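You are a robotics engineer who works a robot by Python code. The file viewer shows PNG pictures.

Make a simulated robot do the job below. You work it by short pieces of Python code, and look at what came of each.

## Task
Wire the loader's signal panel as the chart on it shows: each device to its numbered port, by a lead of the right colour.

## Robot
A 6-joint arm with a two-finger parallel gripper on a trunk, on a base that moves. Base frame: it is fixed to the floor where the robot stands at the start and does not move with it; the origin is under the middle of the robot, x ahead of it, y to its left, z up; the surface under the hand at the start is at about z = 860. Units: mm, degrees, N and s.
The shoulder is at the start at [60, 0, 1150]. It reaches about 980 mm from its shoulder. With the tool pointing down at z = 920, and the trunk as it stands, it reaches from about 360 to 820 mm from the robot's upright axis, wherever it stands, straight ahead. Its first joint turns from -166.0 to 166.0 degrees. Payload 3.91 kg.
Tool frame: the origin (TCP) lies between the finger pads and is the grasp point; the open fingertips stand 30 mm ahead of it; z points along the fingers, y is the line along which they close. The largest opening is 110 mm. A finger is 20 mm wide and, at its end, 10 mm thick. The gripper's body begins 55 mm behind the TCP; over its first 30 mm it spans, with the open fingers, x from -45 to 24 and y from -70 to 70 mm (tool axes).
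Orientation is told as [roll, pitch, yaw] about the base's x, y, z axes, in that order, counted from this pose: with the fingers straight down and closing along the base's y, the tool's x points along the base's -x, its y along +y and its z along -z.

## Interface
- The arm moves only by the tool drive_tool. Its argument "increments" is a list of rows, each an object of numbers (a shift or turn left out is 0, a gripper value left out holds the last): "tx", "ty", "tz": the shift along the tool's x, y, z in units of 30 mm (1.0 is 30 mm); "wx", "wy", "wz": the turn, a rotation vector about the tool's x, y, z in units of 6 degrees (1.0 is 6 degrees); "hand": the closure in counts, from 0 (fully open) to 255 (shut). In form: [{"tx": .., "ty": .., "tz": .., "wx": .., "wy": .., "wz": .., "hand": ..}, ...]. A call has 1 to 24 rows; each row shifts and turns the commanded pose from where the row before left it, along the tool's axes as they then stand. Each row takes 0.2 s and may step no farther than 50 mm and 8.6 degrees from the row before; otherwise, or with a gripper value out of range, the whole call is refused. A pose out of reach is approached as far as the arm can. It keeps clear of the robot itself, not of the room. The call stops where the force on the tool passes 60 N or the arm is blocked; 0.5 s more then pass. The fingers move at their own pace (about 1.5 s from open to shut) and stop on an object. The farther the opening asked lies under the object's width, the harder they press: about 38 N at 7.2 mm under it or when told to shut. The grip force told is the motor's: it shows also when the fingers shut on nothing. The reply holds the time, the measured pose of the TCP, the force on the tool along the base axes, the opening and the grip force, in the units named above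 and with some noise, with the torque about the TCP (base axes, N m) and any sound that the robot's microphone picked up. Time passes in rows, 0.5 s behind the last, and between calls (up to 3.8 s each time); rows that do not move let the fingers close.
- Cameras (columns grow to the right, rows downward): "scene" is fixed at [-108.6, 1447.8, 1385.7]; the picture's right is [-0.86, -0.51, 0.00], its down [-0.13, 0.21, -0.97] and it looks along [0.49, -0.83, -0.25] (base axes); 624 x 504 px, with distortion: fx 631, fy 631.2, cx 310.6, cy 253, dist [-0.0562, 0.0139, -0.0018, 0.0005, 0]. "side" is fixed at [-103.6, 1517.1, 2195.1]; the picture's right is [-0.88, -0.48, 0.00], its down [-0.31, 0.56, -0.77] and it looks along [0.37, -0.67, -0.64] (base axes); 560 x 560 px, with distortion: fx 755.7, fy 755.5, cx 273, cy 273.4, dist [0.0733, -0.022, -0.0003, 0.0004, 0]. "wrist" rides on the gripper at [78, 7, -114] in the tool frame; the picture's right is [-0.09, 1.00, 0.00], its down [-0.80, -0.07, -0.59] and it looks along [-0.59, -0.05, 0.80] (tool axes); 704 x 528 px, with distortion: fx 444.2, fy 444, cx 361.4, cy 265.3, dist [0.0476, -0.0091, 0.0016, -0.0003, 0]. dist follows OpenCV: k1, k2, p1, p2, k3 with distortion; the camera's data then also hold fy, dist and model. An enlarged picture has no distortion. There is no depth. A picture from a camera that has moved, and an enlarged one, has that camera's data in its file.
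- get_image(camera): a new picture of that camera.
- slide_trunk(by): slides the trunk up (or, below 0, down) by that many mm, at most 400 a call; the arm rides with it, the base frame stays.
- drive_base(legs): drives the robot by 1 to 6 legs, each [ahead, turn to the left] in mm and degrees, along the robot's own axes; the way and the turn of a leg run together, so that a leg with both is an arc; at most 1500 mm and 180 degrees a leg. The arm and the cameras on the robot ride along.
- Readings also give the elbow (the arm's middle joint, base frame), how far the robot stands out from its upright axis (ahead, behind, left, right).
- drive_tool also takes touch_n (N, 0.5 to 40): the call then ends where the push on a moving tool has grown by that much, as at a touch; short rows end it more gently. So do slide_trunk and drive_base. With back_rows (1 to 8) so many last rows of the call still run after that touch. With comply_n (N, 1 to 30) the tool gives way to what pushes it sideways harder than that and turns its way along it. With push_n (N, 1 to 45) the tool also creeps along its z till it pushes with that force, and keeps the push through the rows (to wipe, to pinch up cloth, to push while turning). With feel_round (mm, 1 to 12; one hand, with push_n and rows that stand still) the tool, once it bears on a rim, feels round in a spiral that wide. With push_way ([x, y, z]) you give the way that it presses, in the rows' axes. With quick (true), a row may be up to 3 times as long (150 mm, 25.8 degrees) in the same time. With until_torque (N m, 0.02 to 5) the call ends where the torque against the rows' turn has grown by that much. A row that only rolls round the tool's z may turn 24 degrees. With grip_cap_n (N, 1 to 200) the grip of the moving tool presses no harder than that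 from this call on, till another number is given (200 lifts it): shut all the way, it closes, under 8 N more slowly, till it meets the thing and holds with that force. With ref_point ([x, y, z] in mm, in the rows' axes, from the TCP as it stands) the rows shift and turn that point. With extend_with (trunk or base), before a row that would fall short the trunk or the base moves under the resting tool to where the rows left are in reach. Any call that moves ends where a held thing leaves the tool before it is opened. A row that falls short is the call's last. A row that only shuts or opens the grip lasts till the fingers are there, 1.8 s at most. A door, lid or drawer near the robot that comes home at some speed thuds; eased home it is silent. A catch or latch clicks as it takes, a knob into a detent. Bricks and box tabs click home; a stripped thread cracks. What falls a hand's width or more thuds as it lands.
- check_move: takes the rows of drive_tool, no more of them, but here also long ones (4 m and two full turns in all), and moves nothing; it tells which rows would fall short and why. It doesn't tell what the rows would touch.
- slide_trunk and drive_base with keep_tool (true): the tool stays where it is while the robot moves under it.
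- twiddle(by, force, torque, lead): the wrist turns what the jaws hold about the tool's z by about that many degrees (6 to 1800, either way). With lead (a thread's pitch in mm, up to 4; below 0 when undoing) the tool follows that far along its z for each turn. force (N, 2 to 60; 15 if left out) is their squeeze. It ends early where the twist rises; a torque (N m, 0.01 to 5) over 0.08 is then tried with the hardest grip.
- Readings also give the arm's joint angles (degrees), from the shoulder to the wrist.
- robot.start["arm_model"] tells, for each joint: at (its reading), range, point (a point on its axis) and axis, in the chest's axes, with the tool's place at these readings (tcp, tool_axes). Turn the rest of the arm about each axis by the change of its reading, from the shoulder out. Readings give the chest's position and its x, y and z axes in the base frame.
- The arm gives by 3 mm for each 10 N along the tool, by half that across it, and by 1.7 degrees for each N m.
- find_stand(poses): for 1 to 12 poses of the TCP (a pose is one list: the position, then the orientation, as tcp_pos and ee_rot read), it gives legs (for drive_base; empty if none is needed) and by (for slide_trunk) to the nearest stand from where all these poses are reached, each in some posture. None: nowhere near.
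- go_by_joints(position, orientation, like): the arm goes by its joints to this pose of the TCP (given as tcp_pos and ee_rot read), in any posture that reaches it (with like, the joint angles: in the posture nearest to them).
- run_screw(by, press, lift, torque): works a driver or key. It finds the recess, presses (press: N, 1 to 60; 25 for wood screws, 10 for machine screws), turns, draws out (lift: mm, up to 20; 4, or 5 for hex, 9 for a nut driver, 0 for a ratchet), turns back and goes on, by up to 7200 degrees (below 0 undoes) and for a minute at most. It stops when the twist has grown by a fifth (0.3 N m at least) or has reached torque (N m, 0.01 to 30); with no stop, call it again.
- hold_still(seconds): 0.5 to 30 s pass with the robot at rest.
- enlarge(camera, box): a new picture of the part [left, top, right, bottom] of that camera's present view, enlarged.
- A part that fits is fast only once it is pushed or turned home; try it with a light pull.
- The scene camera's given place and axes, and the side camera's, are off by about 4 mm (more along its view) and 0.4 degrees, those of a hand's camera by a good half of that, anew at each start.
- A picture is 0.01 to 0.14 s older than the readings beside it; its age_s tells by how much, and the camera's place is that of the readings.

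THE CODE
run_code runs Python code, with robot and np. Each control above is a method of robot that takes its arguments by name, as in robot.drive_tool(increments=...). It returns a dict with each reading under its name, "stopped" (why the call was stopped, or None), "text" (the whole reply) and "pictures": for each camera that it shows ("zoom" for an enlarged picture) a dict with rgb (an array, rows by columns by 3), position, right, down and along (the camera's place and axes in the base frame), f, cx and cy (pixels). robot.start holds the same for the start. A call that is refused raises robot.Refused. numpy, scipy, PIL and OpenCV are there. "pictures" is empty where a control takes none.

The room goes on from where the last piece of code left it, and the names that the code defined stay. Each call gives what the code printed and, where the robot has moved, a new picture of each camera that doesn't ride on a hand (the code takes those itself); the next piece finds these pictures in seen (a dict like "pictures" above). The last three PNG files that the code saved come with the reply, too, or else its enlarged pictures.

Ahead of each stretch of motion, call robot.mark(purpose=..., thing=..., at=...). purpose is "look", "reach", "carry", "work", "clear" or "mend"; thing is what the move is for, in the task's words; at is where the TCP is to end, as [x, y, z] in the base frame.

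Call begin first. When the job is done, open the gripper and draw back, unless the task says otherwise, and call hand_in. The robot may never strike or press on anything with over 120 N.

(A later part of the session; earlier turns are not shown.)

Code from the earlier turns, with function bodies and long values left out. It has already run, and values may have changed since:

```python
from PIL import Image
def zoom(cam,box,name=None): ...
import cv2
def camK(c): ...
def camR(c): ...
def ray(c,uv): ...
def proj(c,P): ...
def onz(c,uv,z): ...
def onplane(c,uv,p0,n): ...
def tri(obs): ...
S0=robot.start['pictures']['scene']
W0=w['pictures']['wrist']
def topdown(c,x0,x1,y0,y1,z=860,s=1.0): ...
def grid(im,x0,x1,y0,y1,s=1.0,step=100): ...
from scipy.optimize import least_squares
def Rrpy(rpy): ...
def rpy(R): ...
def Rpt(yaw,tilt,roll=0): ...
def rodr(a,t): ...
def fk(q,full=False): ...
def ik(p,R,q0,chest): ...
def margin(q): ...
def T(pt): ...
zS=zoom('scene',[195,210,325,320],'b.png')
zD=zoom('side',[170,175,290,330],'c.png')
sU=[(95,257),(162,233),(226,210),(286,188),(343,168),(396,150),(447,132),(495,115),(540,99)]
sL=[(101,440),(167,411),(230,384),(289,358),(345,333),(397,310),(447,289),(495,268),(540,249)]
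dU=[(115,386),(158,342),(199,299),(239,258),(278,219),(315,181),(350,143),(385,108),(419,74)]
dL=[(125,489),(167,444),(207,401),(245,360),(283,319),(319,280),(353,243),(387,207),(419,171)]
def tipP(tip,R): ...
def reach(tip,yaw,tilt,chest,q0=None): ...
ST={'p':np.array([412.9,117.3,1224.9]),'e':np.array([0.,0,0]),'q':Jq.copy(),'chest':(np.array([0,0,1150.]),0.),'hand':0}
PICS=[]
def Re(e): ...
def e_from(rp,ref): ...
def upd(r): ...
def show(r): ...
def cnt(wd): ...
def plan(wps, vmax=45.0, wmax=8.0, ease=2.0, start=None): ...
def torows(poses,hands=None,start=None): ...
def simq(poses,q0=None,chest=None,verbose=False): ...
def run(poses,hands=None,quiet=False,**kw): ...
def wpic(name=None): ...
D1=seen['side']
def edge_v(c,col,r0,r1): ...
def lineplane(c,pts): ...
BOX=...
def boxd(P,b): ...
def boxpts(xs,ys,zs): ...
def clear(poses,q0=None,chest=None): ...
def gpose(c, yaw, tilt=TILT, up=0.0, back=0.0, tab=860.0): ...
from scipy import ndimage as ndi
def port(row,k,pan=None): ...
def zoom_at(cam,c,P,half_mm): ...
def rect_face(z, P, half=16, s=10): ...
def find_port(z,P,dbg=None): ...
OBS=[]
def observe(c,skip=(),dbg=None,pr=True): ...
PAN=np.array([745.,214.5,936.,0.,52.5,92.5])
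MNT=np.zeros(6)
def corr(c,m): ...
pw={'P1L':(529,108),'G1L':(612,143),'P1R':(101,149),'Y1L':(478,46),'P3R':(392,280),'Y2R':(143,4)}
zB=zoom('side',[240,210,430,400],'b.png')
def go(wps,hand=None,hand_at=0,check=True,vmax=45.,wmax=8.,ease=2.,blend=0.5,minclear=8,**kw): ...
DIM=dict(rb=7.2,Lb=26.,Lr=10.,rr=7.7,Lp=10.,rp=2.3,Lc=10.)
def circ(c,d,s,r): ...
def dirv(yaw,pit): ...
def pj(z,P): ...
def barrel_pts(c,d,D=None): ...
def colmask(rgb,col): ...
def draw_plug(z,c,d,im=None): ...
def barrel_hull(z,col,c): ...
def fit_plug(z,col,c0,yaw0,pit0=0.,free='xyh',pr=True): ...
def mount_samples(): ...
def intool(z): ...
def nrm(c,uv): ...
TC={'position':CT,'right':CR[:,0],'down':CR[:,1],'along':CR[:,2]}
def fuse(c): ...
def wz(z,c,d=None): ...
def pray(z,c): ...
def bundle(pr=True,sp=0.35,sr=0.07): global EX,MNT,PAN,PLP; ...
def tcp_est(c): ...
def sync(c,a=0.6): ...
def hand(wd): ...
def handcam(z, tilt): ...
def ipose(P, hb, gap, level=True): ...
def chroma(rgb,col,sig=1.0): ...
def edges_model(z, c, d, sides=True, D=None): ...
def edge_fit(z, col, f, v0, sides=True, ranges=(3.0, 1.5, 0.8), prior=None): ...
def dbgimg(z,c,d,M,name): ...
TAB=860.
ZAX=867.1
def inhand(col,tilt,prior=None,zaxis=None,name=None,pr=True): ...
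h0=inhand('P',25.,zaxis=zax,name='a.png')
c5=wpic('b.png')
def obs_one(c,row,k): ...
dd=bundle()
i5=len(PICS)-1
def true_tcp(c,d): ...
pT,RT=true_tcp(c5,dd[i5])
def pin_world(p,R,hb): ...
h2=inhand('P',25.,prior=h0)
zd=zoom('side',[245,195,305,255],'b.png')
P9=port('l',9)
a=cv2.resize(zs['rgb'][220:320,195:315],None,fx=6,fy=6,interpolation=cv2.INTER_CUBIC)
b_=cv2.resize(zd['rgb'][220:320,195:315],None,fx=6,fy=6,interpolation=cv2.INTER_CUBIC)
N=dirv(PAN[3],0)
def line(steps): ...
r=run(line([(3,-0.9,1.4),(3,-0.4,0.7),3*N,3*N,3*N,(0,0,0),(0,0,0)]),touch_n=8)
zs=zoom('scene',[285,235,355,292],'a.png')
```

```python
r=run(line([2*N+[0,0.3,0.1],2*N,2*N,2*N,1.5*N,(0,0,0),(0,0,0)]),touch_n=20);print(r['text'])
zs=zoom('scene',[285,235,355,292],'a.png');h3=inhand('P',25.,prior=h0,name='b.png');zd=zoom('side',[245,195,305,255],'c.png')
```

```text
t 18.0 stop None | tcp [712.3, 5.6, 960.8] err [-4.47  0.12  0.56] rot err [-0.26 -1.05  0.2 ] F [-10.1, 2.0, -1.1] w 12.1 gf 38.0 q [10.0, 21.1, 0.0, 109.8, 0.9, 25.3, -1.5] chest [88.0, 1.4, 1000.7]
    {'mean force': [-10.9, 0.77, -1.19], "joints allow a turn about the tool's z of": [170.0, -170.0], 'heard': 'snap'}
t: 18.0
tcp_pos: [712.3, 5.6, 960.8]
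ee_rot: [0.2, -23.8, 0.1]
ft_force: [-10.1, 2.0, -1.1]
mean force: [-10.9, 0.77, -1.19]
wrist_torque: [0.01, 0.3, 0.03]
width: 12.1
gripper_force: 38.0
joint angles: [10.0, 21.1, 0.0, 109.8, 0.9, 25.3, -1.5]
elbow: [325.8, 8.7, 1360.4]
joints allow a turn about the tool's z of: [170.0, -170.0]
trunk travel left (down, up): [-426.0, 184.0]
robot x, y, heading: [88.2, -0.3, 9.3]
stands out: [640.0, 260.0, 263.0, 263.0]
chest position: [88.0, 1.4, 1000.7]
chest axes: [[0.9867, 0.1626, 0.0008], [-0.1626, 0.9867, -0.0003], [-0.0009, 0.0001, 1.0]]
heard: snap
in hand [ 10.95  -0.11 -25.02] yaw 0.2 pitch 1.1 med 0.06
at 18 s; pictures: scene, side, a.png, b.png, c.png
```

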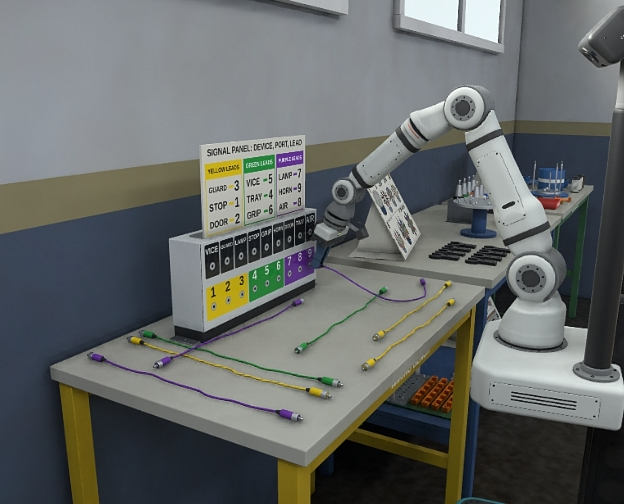

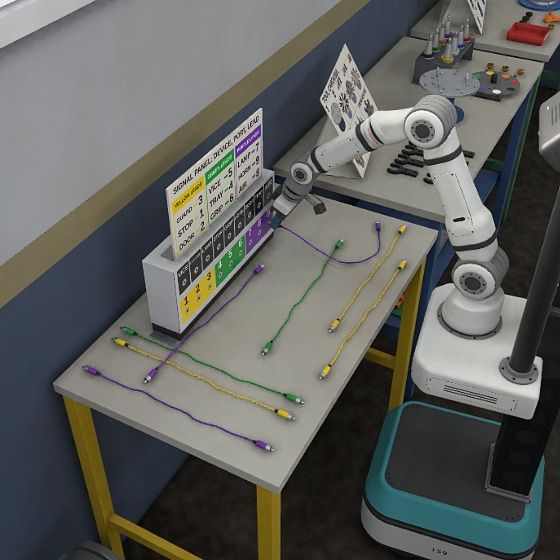

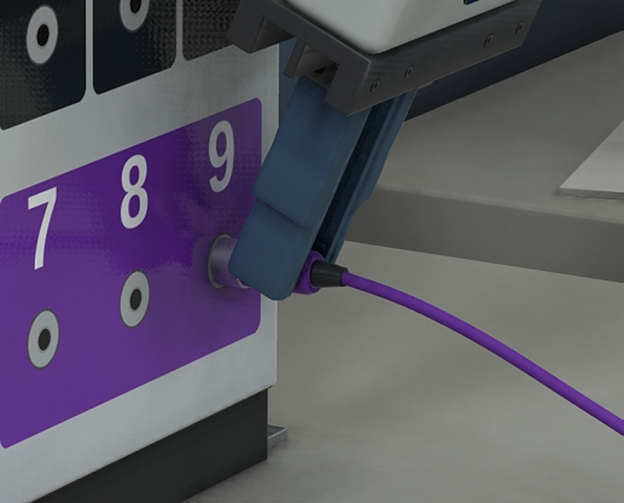

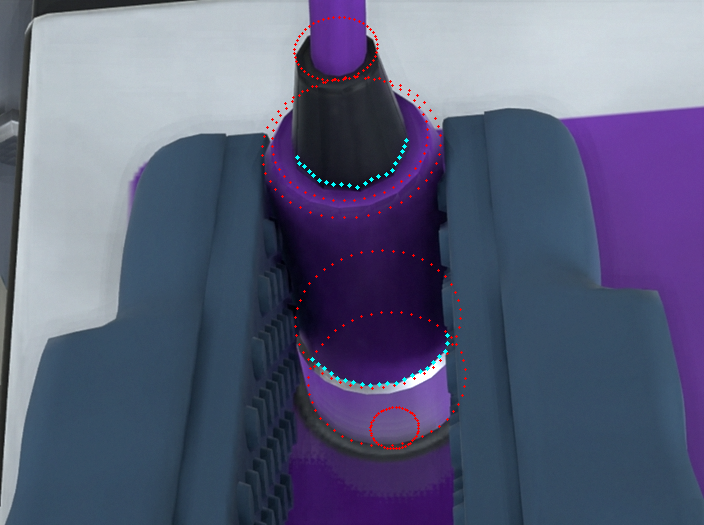

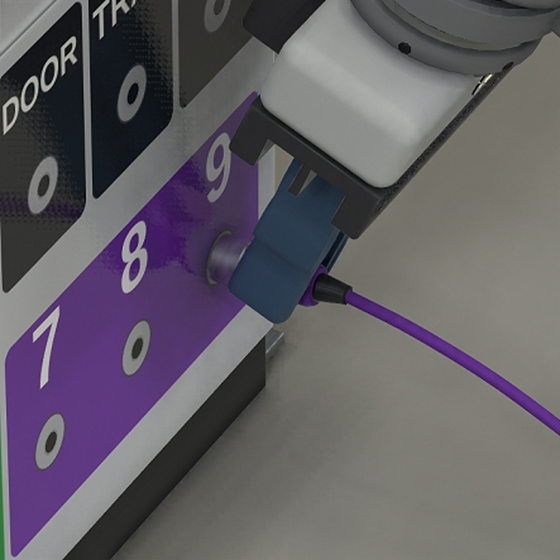

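```python
r=run(line([-3*N,-2.6*N,(0,0,0),(0,0,0)]))
zs=zoom('scene',[285,235,355,292],'a.png')
PAN[0]=743.8;PAN[2]=935.3
Wc=wz(W0,W0)
known=[(onz(Wc,uv,ZAX),dz) for uv,dz in [((612,143),None)]]
zB_pts={'G1L':(83,402),'P1L':(185,350),'P1R':(392,69),'Y1L':(281,336),'P3R':(53,175),'Y2R':(478,161)}
def calib(z_list,prior=(4,4,6,0.4,0.4,0.4)):
    def res(m): return np.concatenate([m/np.array(prior)]+[(pj(corr(z,m),np.array([P]))[0]-uv)/z['f']*np.linalg.norm(P-z['position'])/0.7 for z,P,uv in z_list])
    s=least_squares(res,np.zeros(6),loss='soft_l1');return s.x,np.abs(s.fun[6:]).mean()
ports=[port('u',k) for k in range(1,10)]+[port('l',k) for k in range(1,10)]
pl={k:onz(Wc,uv,ZAX) for k,uv in pw.items()};print(pl)
CD,e1=calib([(zD,P,uv) for P,uv in zip(ports,dU+dL)]+[(zB,pl[k],zB_pts[k]) for k in zB_pts]);print(CD,e1)
sp={'G1L':(303,347),'P1L':(343,338.5),'P1R':(417.5,286),'Y1L':(379.5,334.5),'P3R':(297,302),'Y2R':(449.5,302)}
zS0=dict(S0);und=lambda uv:np.array([S0['f']*nrm(S0,uv)[0]+S0['cx'],S0['f']*nrm(S0,uv)[1]+S0['cy']])
CS,e2=calib([(zS,P,uv) for P,uv in zip(ports,sU+sL)]+[(S0,pl[k],und(sp[k])) for k in ('G1L','P1L','P1R','P3R')]);print(CS,e2)
def overview(name='c.png',B=(300,950,-300,740),s=1.0,z=864,cam='side'):
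    zz=zoom('side',[45,170,445,490]) if cam=='side' else zoom('scene',[45,240,490,470])
    im=grid(topdown(corr(zz,CD if cam=='side' else CS),*B,z=z,s=s),*B,s=s,step=100 if s<1.5 else 50);Image.fromarray(im).save(name);return im
overview('b.png',z=867)
overview('c.png',B=(640,920,400,700),s=3,z=867)
```

```text
t 18.9 stop None | tcp [712.0, 5.6, 960.4] err [0.83 0.15 0.16] rot err [-0.36 -0.25 -0.1 ] F [1.9, 1.1, -1.4] w 12.1 gf 38.0 q [10.0, 20.7, 0.0, 110.6, 0.9, 24.1, -1.5] chest [89.8, 0.6, 1001.4]
    {'mean force': [1.57, 0.78, -2.58], "joints allow a turn about the tool's z of": [170.0, -170.0]}
{'P1L': array([494.48, 284.69, 867.1 ]), 'G1L': array([541.15, 378.  , 867.1 ]), 'P1R': array([ 498.27, -173.87,  867.1 ]), 'Y1L': array([430.79, 228.27, 867.1 ]), 'P3R': array([709.2 , 132.69, 867.1 ]), 'Y2R': array([370.22, -76.  , 867.1 ])}
[-0.72  6.67 -4.7   0.36 -0.16  0.24] 0.655019853982243
[-1.62  0.02 -0.51  0.45  0.19 -0.28] 0.5958659914918298
at 19 s; pictures: scene, side, a.png, b.png, c.png
```

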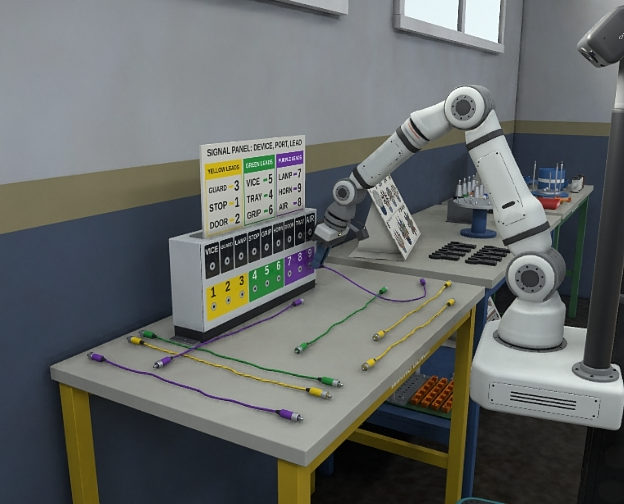

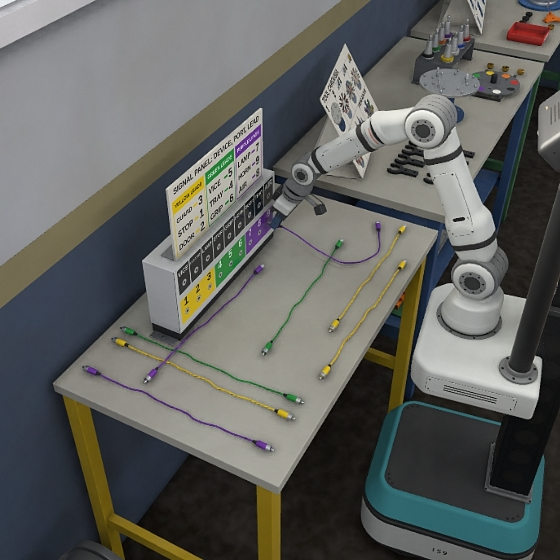

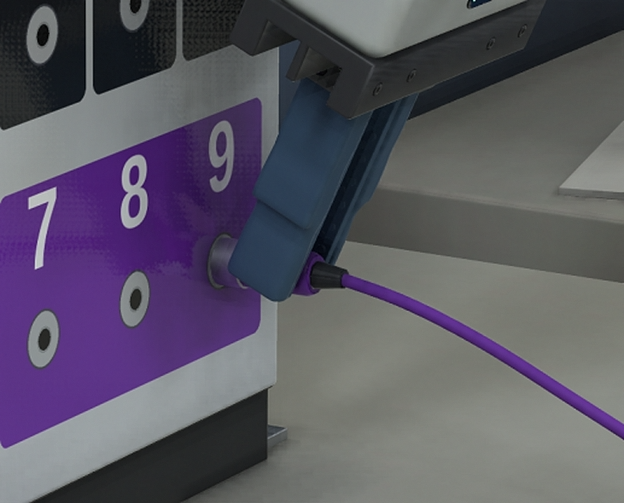

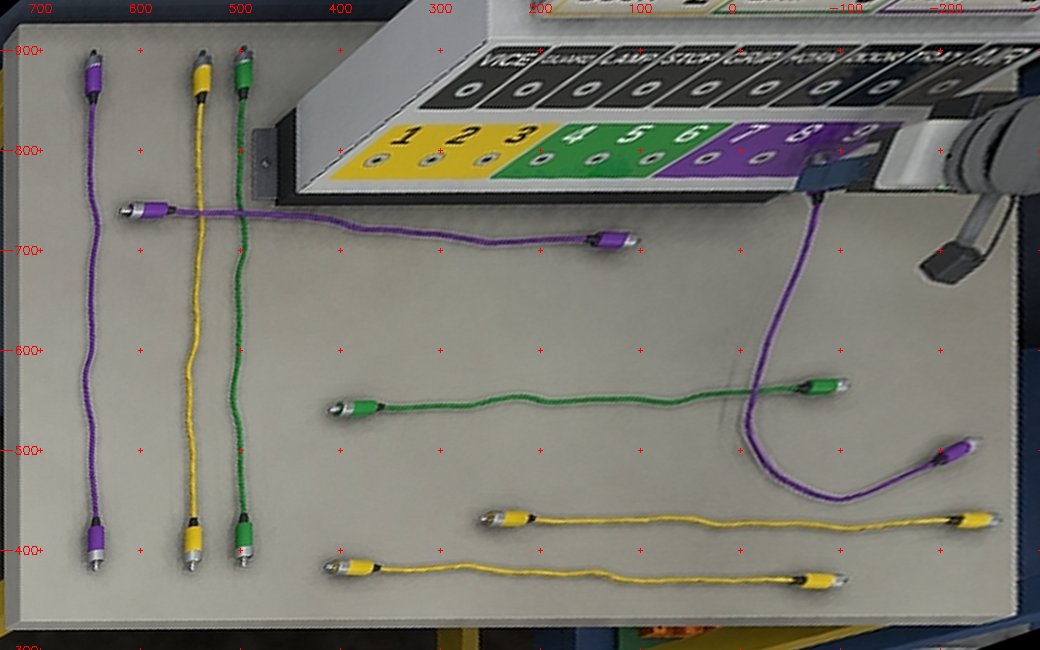

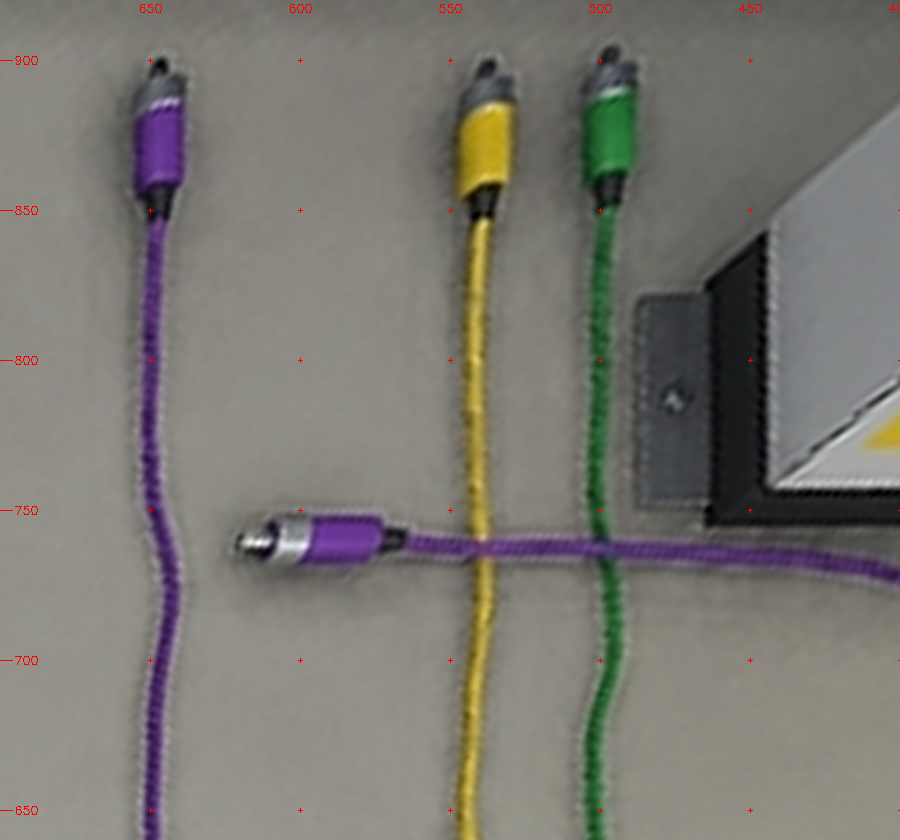

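```python
from scipy.optimize import minimize
import time
CP=dict(Lg=62.,W=250.,mu=0.6,L=416.)
def rodsim(held,x_init,CP=CP,fixB=None,keep=False,nsub=1):
    # held: list of (tail position, unit direction of the plug); x_init: polyline from the held tail to the free plug's tail
    n=24;l=CP['L']/n;EI=CP['Lg']**3;mu=CP['mu']
    x_init=np.array(x_init,float);s=np.r_[0,np.cumsum(np.linalg.norm(np.diff(x_init,axis=0),axis=1))]
    X=np.array([np.interp(np.linspace(0,s[-1],n+1),s,x_init[:,k]) for k in range(3)]).T
    U=np.diff(X,axis=0);U=np.vstack([U,U[-1]*[1,1,0]]);U/=np.linalg.norm(U,axis=1)[:,None]
    wts=np.r_[np.full(n,l),CP['W']/2,CP['W']/2];rad=np.r_[np.full(n,2.),7,7];kc=wts/0.4;kb=np.r_[2,np.ones(n-1),2]*EI/l
    lo,hi=np.array([742.,-33,800]),np.array([838.,468,1080])
    def pos(T,x0):
        X=x0+np.cumsum(l*T[:n],0);return np.vstack([X,X[-1]+10*T[n],X[-1]+44*T[n]])
    Xp=pos(U,held[0][0]);Nn=wts.copy();out=[]
    for x0,d in held:
        for it in range(2):
            def E(u):
                u=u.reshape(-1,3);nu=np.linalg.norm(u,axis=1)[:,None];T=u/nu;X=pos(T,x0)
                dT=np.diff(np.vstack([-d,T]),axis=0);e=0.5*(kb*(dT**2).sum(1)).sum();gT=kb[:,None]*dT;gT[:-1]-=gT[1:].copy()
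                pen=np.maximum(0,TAB+rad-X[:,2]);e+=(wts*(X[:,2]-TAB)).sum()+0.5*(kc*pen**2).sum();gX=np.zeros_like(X);gX[:,2]=wts-kc*pen
                dx=(X-Xp)[:,:2];nd=np.sqrt((dx**2).sum(1)+0.3**2);e+=mu*(Nn*nd).sum();gX[:,:2]+=mu*(Nn/nd)[:,None]*dx
                dd=np.maximum(lo-X,X-hi);ax=dd.argmax(1);dm=dd.max(1)-rad
                for i in np.nonzero(dm<0)[0]:
                    e+=20*dm[i]**2;gX[i,ax[i]]+=40*dm[i]*(-1 if X[i,ax[i]]<(lo[ax[i]]+hi[ax[i]])/2 else 1)
                gT[n]+=10*gX[n]+44*gX[n+1];cs=np.cumsum(gX[::-1],0)[::-1];gT[:n]+=l*cs[:n]
                g=(gT-T*(gT*T).sum(1)[:,None])/nu
                return e,g.ravel()
            U=minimize(E,U.ravel(),jac=True,method='L-BFGS-B',options=dict(maxiter=250,maxcor=30,ftol=1e-10)).x.reshape(-1,3);U/=np.linalg.norm(U,axis=1)[:,None]
            X=pos(U,x0);Nn=0.5*Nn+0.5*kc*np.maximum(0,TAB+rad-X[:,2])
        Xp=X;out.append(np.vstack([x0,X]))
    return out
def held_from(poses,tilt=25.,sub=2):
    out=[];prev=None
    for p,e in poses:
        for k in range(1,sub+1):
            pp,ee=(p,e) if prev is None else (prev[0]+(p-prev[0])*k/sub,prev[1]+(e-prev[1])*k/sub)
            Rw=Re(ee)@Rpt(0,tilt).T;out.append((pp+Rw@np.array([30*np.sin(np.radians(tilt))-2-22.2,0,ZAX-gpose((0,0),0,tilt)[0][2]]),Rw[:,0]))
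        prev=(p,e)
    return out
def freeplug(X):
    d=X[-1]-X[-2];d/=np.linalg.norm(d);return np.round(X[-2]+12*d),round(float(np.degrees(np.arctan2(d[1],d[0]))))
g=gpose((495.5,284.3),90.2);pi=(np.array([692,6.2,959.]),np.array([0.3,25,0]))
P=[g]+plan([((510,262,950),(85,25,0)),((620,110,985),(35,25,0)),(pi[0]-[18,-6,-4],pi[1]+[3,0,0]),pi],vmax=40,start=g)+[(pi[0]+[19,0,1],pi[1])]
Hh=held_from(P);base=overview('b.png',z=864);im=base.copy()
def drawrod(im,X,col,B=(300,950,-300,740),s=1.0,th=1):
    pts=np.c_[(B[3]-X[:,1])*s,(B[1]-X[:,0])*s].round().astype(np.int32);cv2.polylines(im,[pts],False,col,th);cv2.line(im,tuple(map(int,pts[-2])),tuple(map(int,pts[-1])),col,4*th+2)
for cp,col in [(dict(Lg=60,W=100,mu=0.6,L=416),(255,0,0)),(dict(Lg=80,W=100,mu=0.6,L=416),(0,0,255)),(dict(Lg=80,W=250,mu=0.6,L=416),(0,255,255)),(dict(Lg=100,W=250,mu=0.6,L=416),(255,128,0))]:
    t0=time.time();o=rodsim(Hh,[Hh[0][0],(498,-152,865)],cp);X=o[-1];print(cp,freeplug(X),X[2:14:2,2]-860,time.time()-t0)
    drawrod(im,np.array([onz(corr(D1,CD),proj(corr(D1,CD),x)[0],864) for x in X]),col)
Image.fromarray(im).save('b.png')
```

```text
{'Lg': 60, 'W': 100, 'mu': 0.6, 'L': 416} (array([ 500., -176.,  866.]), -82) [62.52 41.84 22.16  8.18  1.97  1.29] 1.4532172679901123
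{'Lg': 80, 'W': 100, 'mu': 0.6, 'L': 416} (array([ 503., -186.,  866.]), -68) [66.26 49.83 32.06 16.79  6.45  1.85] 1.2076525688171387
{'Lg': 80, 'W': 250, 'mu': 0.6, 'L': 416} (array([ 501., -180.,  866.]), -72) [66.23 49.75 31.97 16.7   6.37  1.81] 1.332366943359375
{'Lg': 100, 'W': 250, 'mu': 0.6, 'L': 416} (array([ 505., -196.,  866.]), -58) [68.54 55.64 40.41 25.78 13.75  5.66] 1.0501985549926758
at 19 s; pictures: b.png
```

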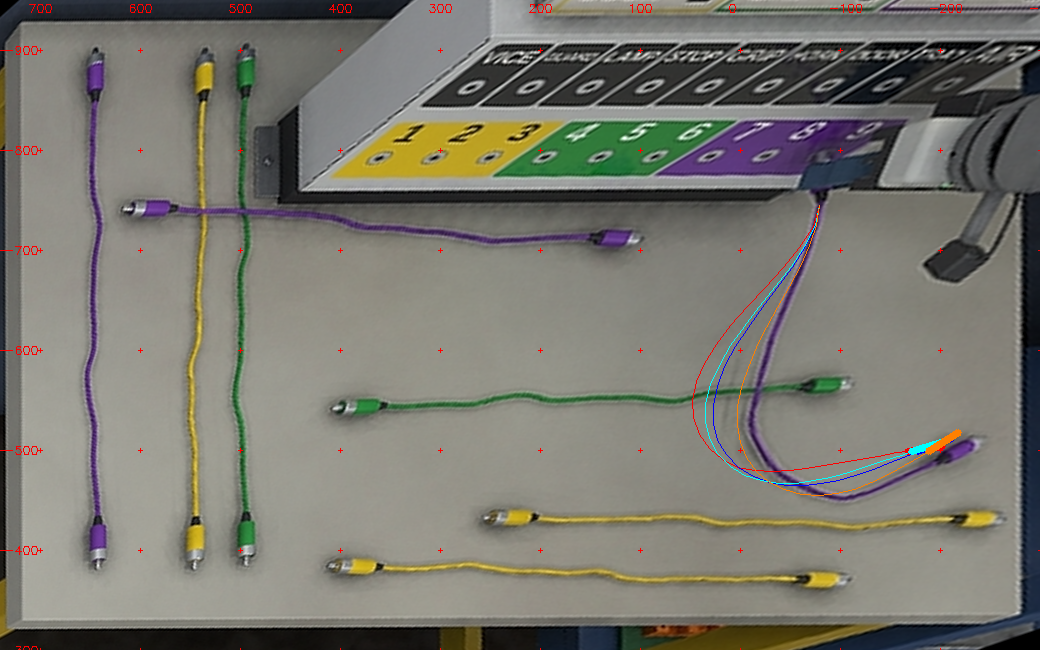

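```python
zsa=corr(zoom('scene',[300,230,450,330]),CS);zda=corr(zoom('side',[265,195,405,285]),CD)
dts=[]
for z in (zsa,zda):
    m=colmask(z['rgb'],'P');dts.append(ndi.distance_transform_edt(~m))
def score(X):
    s=0
    for z,dt in zip((zsa,zda),dts):
        u=pj(z,X[:-1]);s+=np.mean(ndi.map_coordinates(dt,[u[:,1],u[:,0]],order=1,mode='nearest')**2)
    c,h=freeplug(X);return s/2+0.3*((c[0]-498)**2+(c[1]+215)**2)+0.3*(h+65)**2
res_=[]
for Lg in (80,95,110):
    for W in (80,250,600):
        for mu in (0.25,0.5):
            cp=dict(Lg=Lg,W=W,mu=mu,L=422);X=rodsim(Hh,[Hh[0][0],(498,-152,865)],cp)[-1];res_.append((score(X),cp,X));print(cp,freeplug(X),round(res_[-1][0]))
res_.sort(key=lambda a:a[0]);X=res_[0][2]
for z,nm in ((zsa,'a.png'),(zda,'b.png')):
    im=z['rgb'].copy()
    for u in pj(z,X):cv2.circle(im,(int(u[0]),int(u[1])),2,(255,0,0),-1)
    Image.fromarray(im).save(nm)
```

```text
{'Lg': 80, 'W': 80, 'mu': 0.25, 'L': 422} (array([ 493., -246.,  866.]), -69) 366
{'Lg': 80, 'W': 80, 'mu': 0.5, 'L': 422} (array([ 504., -205.,  866.]), -64) 223
{'Lg': 80, 'W': 250, 'mu': 0.25, 'L': 422} (array([ 503., -220.,  866.]), -58) 67
{'Lg': 80, 'W': 250, 'mu': 0.5, 'L': 422} (array([ 502., -189.,  866.]), -67) 612
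{'Lg': 80, 'W': 600, 'mu': 0.25, 'L': 422} (array([ 502., -193.,  867.]), -55) 342
{'Lg': 80, 'W': 600, 'mu': 0.5, 'L': 422} (array([ 499., -184.,  867.]), -82) 1064
{'Lg': 95, 'W': 80, 'mu': 0.25, 'L': 422} (array([ 460., -279.,  866.]), -90) 2654
{'Lg': 95, 'W': 80, 'mu': 0.5, 'L': 422} (array([ 507., -234.,  866.]), -61) 148
{'Lg': 95, 'W': 250, 'mu': 0.25, 'L': 422} (array([ 499., -239.,  866.]), -65) 192
{'Lg': 95, 'W': 250, 'mu': 0.5, 'L': 422} (array([ 505., -206.,  866.]), -56) 89
{'Lg': 95, 'W': 600, 'mu': 0.25, 'L': 422} (array([ 499., -211.,  866.]), -56) 49
{'Lg': 95, 'W': 600, 'mu': 0.5, 'L': 422} (array([ 502., -188.,  866.]), -66) 509
{'Lg': 110, 'W': 80, 'mu': 0.25, 'L': 422} (array([ 433., -292.,  866.]), -106) 5461
{'Lg': 110, 'W': 80, 'mu': 0.5, 'L': 422} (array([ 479., -263.,  866.]), -77) 1146
{'Lg': 110, 'W': 250, 'mu': 0.25, 'L': 422} (array([ 488., -264.,  866.]), -76) 1010
{'Lg': 110, 'W': 250, 'mu': 0.5, 'L': 422} (array([ 505., -229.,  866.]), -59) 89
{'Lg': 110, 'W': 600, 'mu': 0.25, 'L': 422} (array([ 498., -220.,  866.]), -60) 17
{'Lg': 110, 'W': 600, 'mu': 0.5, 'L': 422} (array([ 504., -196.,  866.]), -54) 198
at 19 s; pictures: a.png, b.png
```

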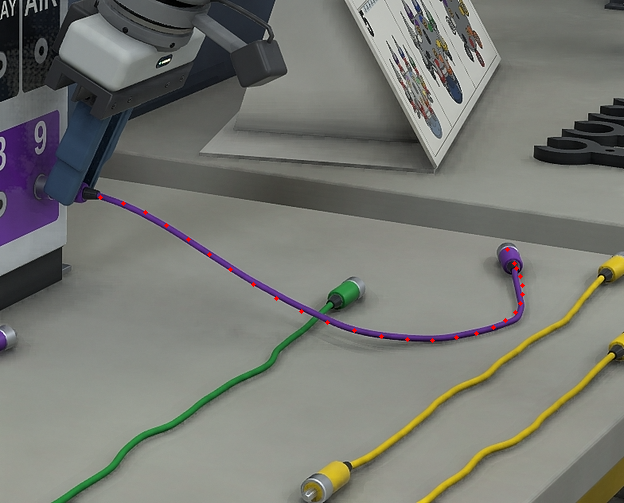

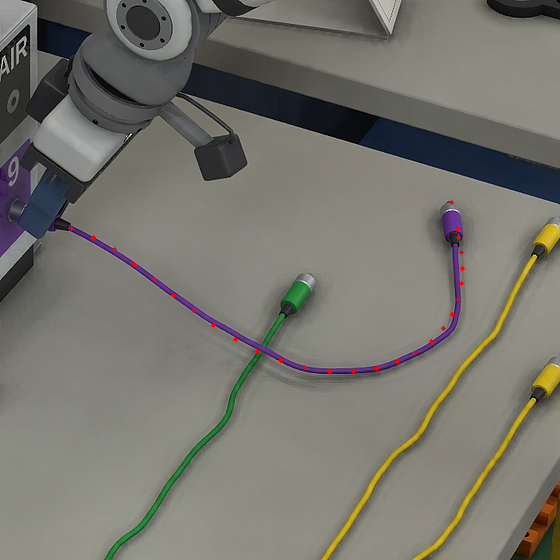

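```python
CP.update(Lg=108,W=580,mu=0.27,L=421)
BOX['panel']=([743,-34,860],[836,465,1082]);BOX['chart']=([762,-3,1082],[778,433,1290])
for tl in (20,22,25):
    for yw in (88,78,72,66):
        g=gpose((740,584.5),yw,tl);q0=reach((740,584.5,867),yw,tl,ST['chest'])[0]
        i=clear([gpose((740,584.5),yw,tl,up=50),g],q0=q0);print(tl,yw,i['err'],i['margin'],i['clear'])
```

```text
20 88 5.5 9 {'hand-panel': (-8, 0), 'arm-panel': (0, 1), 'hand-chart': (31, 0), 'arm-chart': (31, 1)}
20 78 0.0 17 {'hand-panel': (1, 1), 'arm-panel': (7, 1), 'hand-chart': (38, 0), 'arm-chart': (43, 0)}
20 72 0.0 24 {'hand-panel': (7, 1), 'arm-panel': (13, 1), 'hand-chart': (44, 1), 'arm-chart': (50, 1)}
20 66 0.0 28 {'hand-panel': (13, 1), 'arm-panel': (19, 1), 'hand-chart': (50, 0), 'arm-chart': (56, 0)}
22 88 1.9 -4 {'hand-panel': (-12, 1), 'arm-panel': (-6, 1), 'hand-chart': (24, 0), 'arm-chart': (28, 0)}
22 78 0.0 26 {'hand-panel': (-5, 1), 'arm-panel': (1, 1), 'hand-chart': (32, 0), 'arm-chart': (38, 0)}
22 72 0.0 30 {'hand-panel': (2, 1), 'arm-panel': (8, 1), 'hand-chart': (39, 1), 'arm-chart': (45, 1)}
22 66 0.0 34 {'hand-panel': (10, 1), 'arm-panel': (16, 1), 'hand-chart': (47, 1), 'arm-chart': (53, 1)}
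25 88 0.0 24 {'hand-panel': (-23, 1), 'arm-panel': (-17, 1), 'hand-chart': (14, 0), 'arm-chart': (20, 0)}
25 78 0.0 34 {'hand-panel': (-12, 1), 'arm-panel': (-6, 1), 'hand-chart': (24, 0), 'arm-chart': (30, 0)}
25 72 0.0 38 {'hand-panel': (-3, 1), 'arm-panel': (3, 1), 'hand-chart': (33, 1), 'arm-chart': (39, 1)}
25 66 0.0 40 {'hand-panel': (6, 1), 'arm-panel': (12, 1), 'hand-chart': (42, 1), 'arm-chart': (48, 1)}
at 19 s; pictures: none, as the robot has not moved
```

```python
def ipre(row,k,tilt=25.,gap=10):
    hb=dict(c=np.array([30*np.sin(np.radians(tilt))-2,0,ZAX-gpose((0,0),0,tilt)[0][2]]),d=np.array([1.,0,0]),h=0,p=0,tilt=tilt)
    return ipose(port(row,k),hb,gap)
def trial(c,yaw,tilt,wps,row,k,shape,cps=None,h0=None):
    g=gpose(c,yaw,tilt);pi=ipre(row,k,tilt)
    P=[g]+plan([(p,(y,tilt,0)) for p,y in wps]+[(pi[0]-[18,0,-4],pi[1]),pi],vmax=40,start=g)+[(pi[0]+[20,0,0],pi[1])]
    q0=reach((c[0],c[1],867),yaw,tilt,ST['chest'])[0];info=clear(P[1:-1],q0=q0)
    if h0 is not None:P=[gpose(c,h0,tilt)]+P
    Hh=held_from(P,tilt);outs=[rodsim(Hh,[Hh[0][0]]+shape,cp) for cp in (cps or [CP])]
    print([freeplug(o[-1]) for o in outs],{k:v for k,v in info.items() if k!='qend'});return outs
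base=overview('b.png',z=864)
shape=[(737,500,864),(730,420,862),(718,350,862),(707,260,862),(709,155,865)]
cands=[[((700,560,950),55),((600,450,1000),35),((600,250,1020),10)],
       [((690,590,950),60),((520,560,1000),70),((480,380,1020),30),((580,170,1000),0)],
       [((690,560,1000),55),((600,420,1200),30),((560,150,1220),0),((580,20,1080),-10)],
       [((690,590,960),60),((560,600,1100),80),((450,400,1200),90),((480,150,1150),50),((600,60,1020),10)]]
ims=[]
for wps in cands:
    o=trial((740,584.5),60,23,wps,'l',8,shape,h0=88)[0];im=base.copy()
    for X in o[::5]:drawrod(im,X,(120,120,255))
    drawrod(im,o[-1],(255,0,0),th=2);ims.append(cv2.resize(im,None,fx=0.7,fy=0.7,interpolation=cv2.INTER_AREA))
Image.fromarray(np.vstack([np.hstack(ims[:2]),np.hstack(ims[2:])])).save('b.png')
```

```text
[(array([718., 132., 866.]), -41)] {'n': 19, 'err': np.float64(0.0), 'margin': 27, 'j6min': 25, 'dq': 11, 'clear': {'hand-panel': (21, 0), 'arm-panel': (27, 0), 'hand-chart': (56, 0)}}
[(array([702., 193., 866.]), -25)] {'n': 24, 'err': np.float64(0.0), 'margin': 22, 'j6min': 25, 'dq': 11, 'clear': {'hand-panel': (23, 0), 'arm-panel': (29, 0), 'hand-chart': (59, 0)}}
[(array([671., 167., 866.]), -15)] {'n': 29, 'err': np.float64(0.0), 'margin': 24, 'j6min': 25, 'dq': 6, 'clear': {'hand-panel': (21, 0), 'arm-panel': (27, 0), 'hand-chart': (56, 0)}}
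[(array([652., 232., 866.]), 6)] {'n': 31, 'err': np.float64(0.0), 'margin': 21, 'j6min': 25, 'dq': 9, 'clear': {'hand-panel': (23, 0), 'arm-panel': (29, 0), 'hand-chart': (58, 0)}}
at 19 s; pictures: b.png
```

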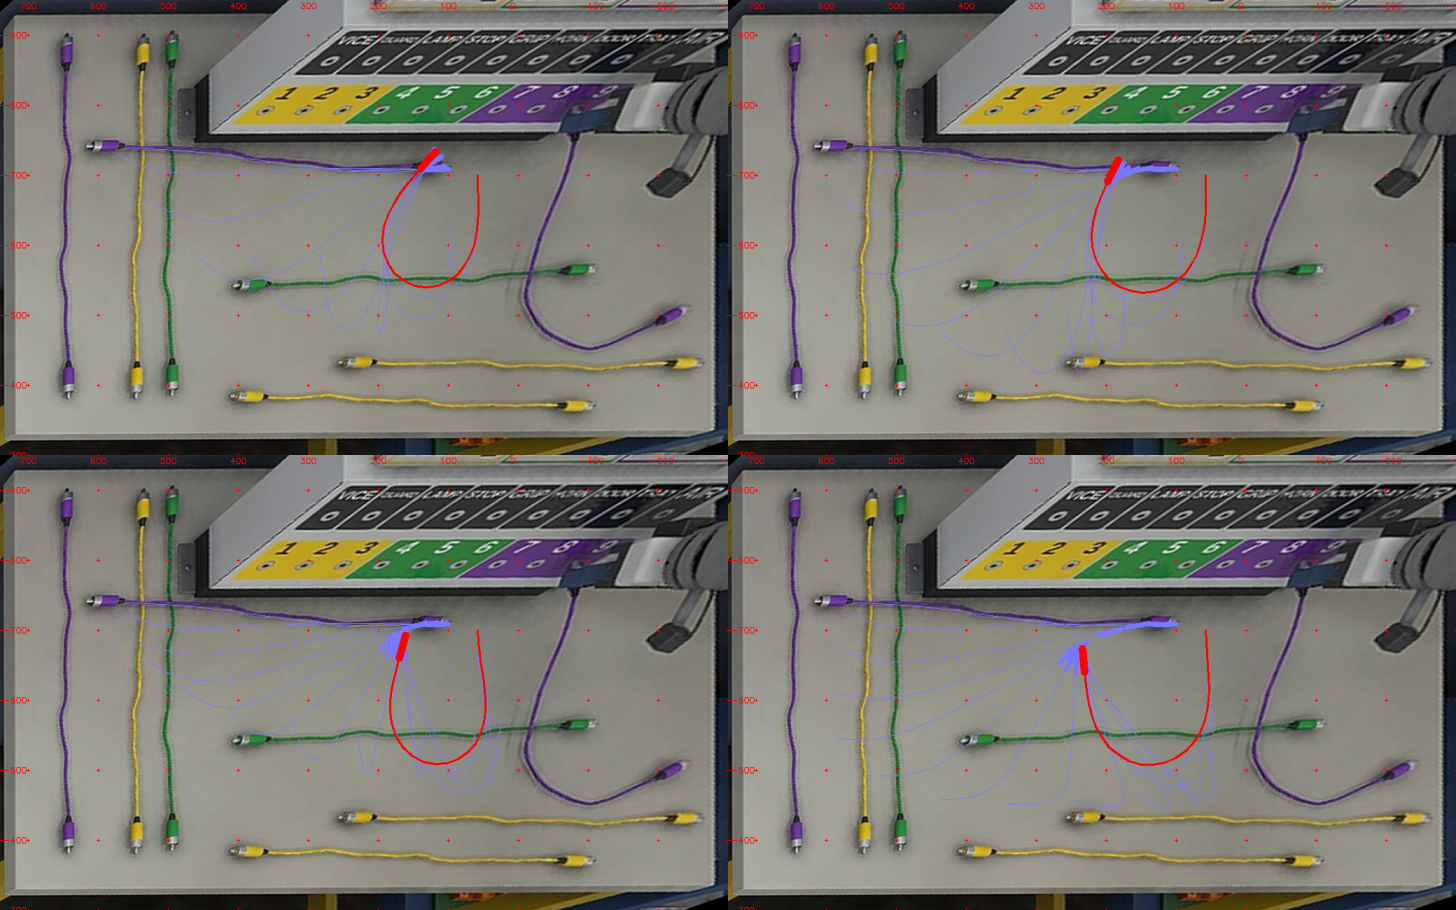

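```python
cps=[CP,dict(CP,Lg=95,W=400,mu=0.35),dict(CP,Lg=120,W=600,mu=0.25)]
wpsP3=[((690,590,960),60),((530,560,1060),65),((480,360,1110),35),((560,150,1070),5)]
o=trial((740,584.5),60,23,wpsP3,'l',8,shape,cps=cps,h0=88)
print('lowest cable over x<560:',min(X[X[:,0]<560][:,2].min() for X in o[0][:-8] if (X[:,0]<560).any())-860)
def release(wd=30):
    robot.mark(purpose='clear',thing='seated plug',at=list(map(float,ST['p'])))
    r=hand(wd);ST['p']=0.4*ST['p']+0.6*np.array(r['tcp_pos']);return r
def away(d=45): return (ST['p']-d*Re(ST['e'])[:,2],ST['e'].copy())
release(30)
g=gpose((740,586),60,23);pre=gpose((740,586),60,23,up=50)
robot.mark(purpose='reach',thing='plug of the purple lead for port 8',at=list(map(float,g[0])))
r=go([away(50),((630,200,1040),(15,24,0)),((650,480,1000),(50,23,0)),pre],hand=40,hand_at=5)
c6=wpic('a.png');z6=zoom_at('wrist',c6,(740,585,867),28);Image.fromarray(z6['rgb']).save('b.png')
zs=zoom('scene',[285,235,355,292],'c.png')
```

```text
[(array([683., 216., 866.]), -11), (array([690., 220., 866.]), -15), (array([675., 214., 866.]), -7)] {'n': 26, 'err': np.float64(0.0), 'margin': 25, 'j6min': 25, 'dq': 7, 'clear': {'hand-panel': (23, 0), 'arm-panel': (29, 0), 'hand-chart': (58, 0)}}
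lowest cable over x<560: 0.3306396106710281
t 19.7 stop None | tcp [711.4, 5.6, 960.9] err [0.23 0.15 0.66] rot err [-0.36 -0.15  0.3 ] F [0.4, -1.1, -0.3] w 30.4 gf 0.0 q [10.1, 20.4, 0.0, 110.9, 1.3, 23.8, -1.9] chest [89.3, 0.5, 1001.5]
    {'mean force': [1.01, 0.15, -1.02], "joints allow a turn about the tool's z of": [170.0, -170.0]}
{'n': 18, 'err': np.float64(0.0), 'margin': 31, 'j6min': 25, 'dq': 12, 'qend': array([-33.,  61.,  39.,   8.,  58., -21.]), 'clear': {'hand-panel': (18, 0), 'hand-chart': (51, 1), 'arm-panel': (41, 17)}}
t 23.9 stop None | tcp [736.1, 575.1, 942.5] err [ 0.96 -2.48 -0.22] rot err [-0.1 -0.1 -0.1] F [-0.2, -0.1, 0.5] w 40.3 gf 0.1 q [-32.8, 61.1, 0.0, 39.4, 7.9, 57.8, -20.6] chest [89.4, 0.6, 1001.5]
    {"joints allow a turn about the tool's z of": [190.0, -150.0]}
at 24 s; pictures: scene, side, a.png, b.png, c.png
```

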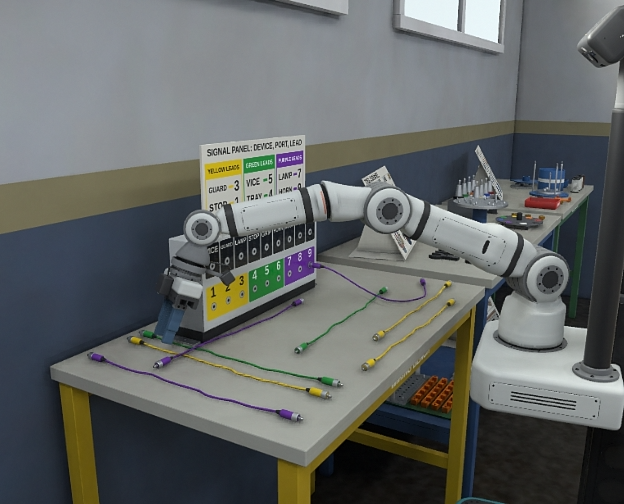

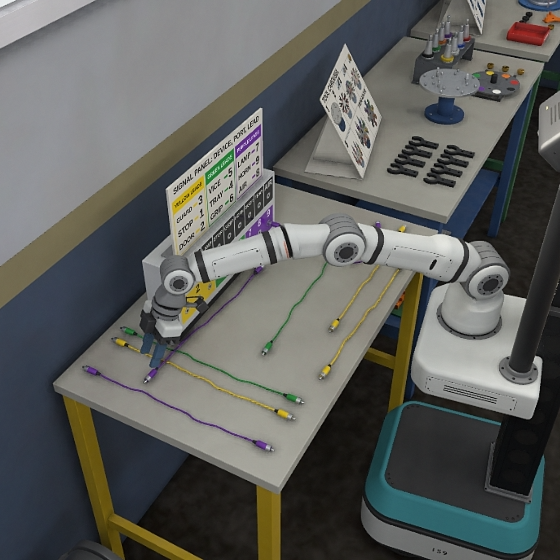

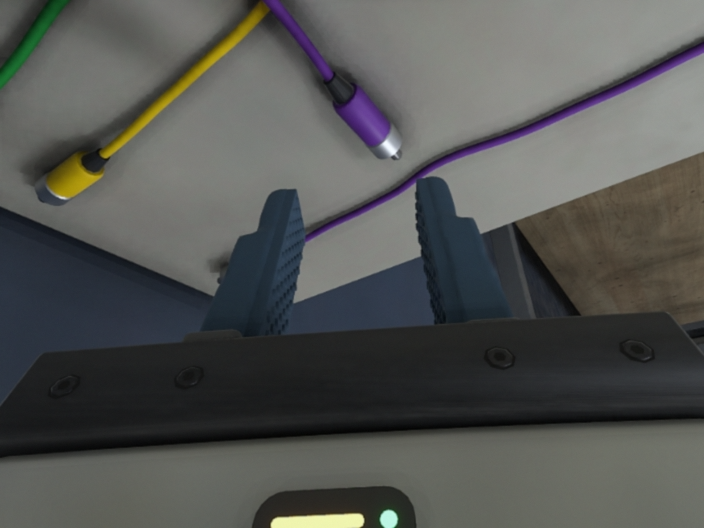

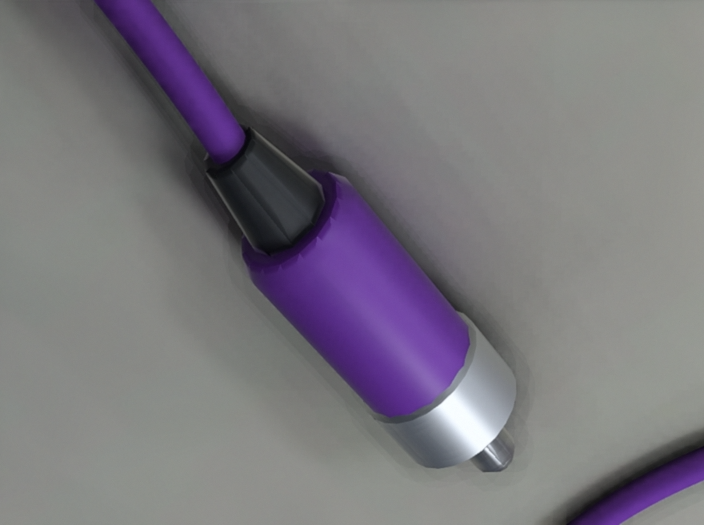

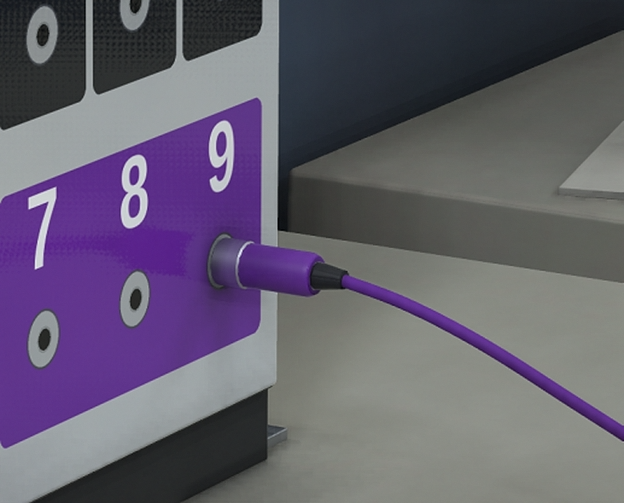

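```python
def locate(col,c0,yaw0,name='b.png',c=None):
    c=c or wpic('a.png');c0=np.array([c0[0],c0[1],ZAX])
    z=wz(zoom_at('wrist',c,c0,30),c)
    try:b=fit_plug(z,col,c0,yaw0,pr=False)
    except Exception as ex:print('hull failed',ex);b=dict(x=c0[0],y=c0[1],h=yaw0)
    f=lambda v:(np.array([v[0],v[1],ZAX]),dirv(v[2],0),DIM)
    v,med,M=edge_fit(z,col,f,[b['x'],b['y'],b['h']]);dbgimg(z,*f(v)[:2],M,name)
    print('plug',v,'med %.3f'%med,'hull',np.array([b['x'],b['y'],b['h']]));sync(c,0.75)
    return v,med
def grip(g):
    P=plan([g],vmax=22);info=clear(P);print(info)
    assert info['err']<1 and all(v[0]>=8 for v in info['clear'].values())
    r=run(P);assert not r['stopped'] and abs(r['ft_force'][2])<6
    r=hand(0);c=wpic();sync(c,0.7);return c
v,med=locate('P',(740,585),88,c=c6)
assert med<0.12
d=dirv(v[2],0)
cg=grip(gpose(v[:2]+1.5*d[:2],61,23))
h0=inhand('P',23.,zaxis=ZAX-ST['p'][2],name='c.png');h1=inhand('P',23.,prior=h0)
```

```text
plug [739.95 586.93  89.31] med 0.051 hull [739.71 586.98  87.98]
{'n': 5, 'err': np.float64(0.0), 'margin': 38, 'j6min': 53, 'dq': 2, 'qend': array([-33.,  64.,  42.,   9.,  53., -23.]), 'clear': {'hand-panel': (19, 4), 'arm-panel': (25, 4), 'hand-chart': (54, 1), 'arm-chart': (60, 1)}}
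t 25.3 stop None | tcp [735.0, 580.9, 894.4] err [-0.26  0.97  1.68] rot err [ 0.  -0.1  0.1] F [0.3, 0.7, -0.2] w 40.3 gf 0.0 q [-33.0, 64.0, 0.0, 41.1, 9.1, 53.3, -22.7] chest [89.3, 0.6, 1001.5]
    {"joints allow a turn about the tool's z of": [190.0, -150.0]}
t 26.2 stop None | tcp [735.3, 581.0, 894.2] err [0.04 1.07 1.48] rot err [ 0.  -0.1  0.1] F [0.3, -0.4, -0.6] w 12.4 gf 38.0 q [-33.0, 64.1, 0.0, 41.1, 9.1, 53.3, -22.7] chest [89.4, 0.6, 1001.5]
    {'mean force': [0.08, 0.03, 0.34], "joints allow a turn about the tool's z of": [190.0, -150.0]}
in hand [  7.4   -0.05 -26.31] yaw -0.8 pitch 0.0 med 0.05
in hand [  7.4   -0.03 -26.31] yaw -0.9 pitch 0.2 med 0.05
at 26 s; pictures: scene, side, b.png, c.png
```

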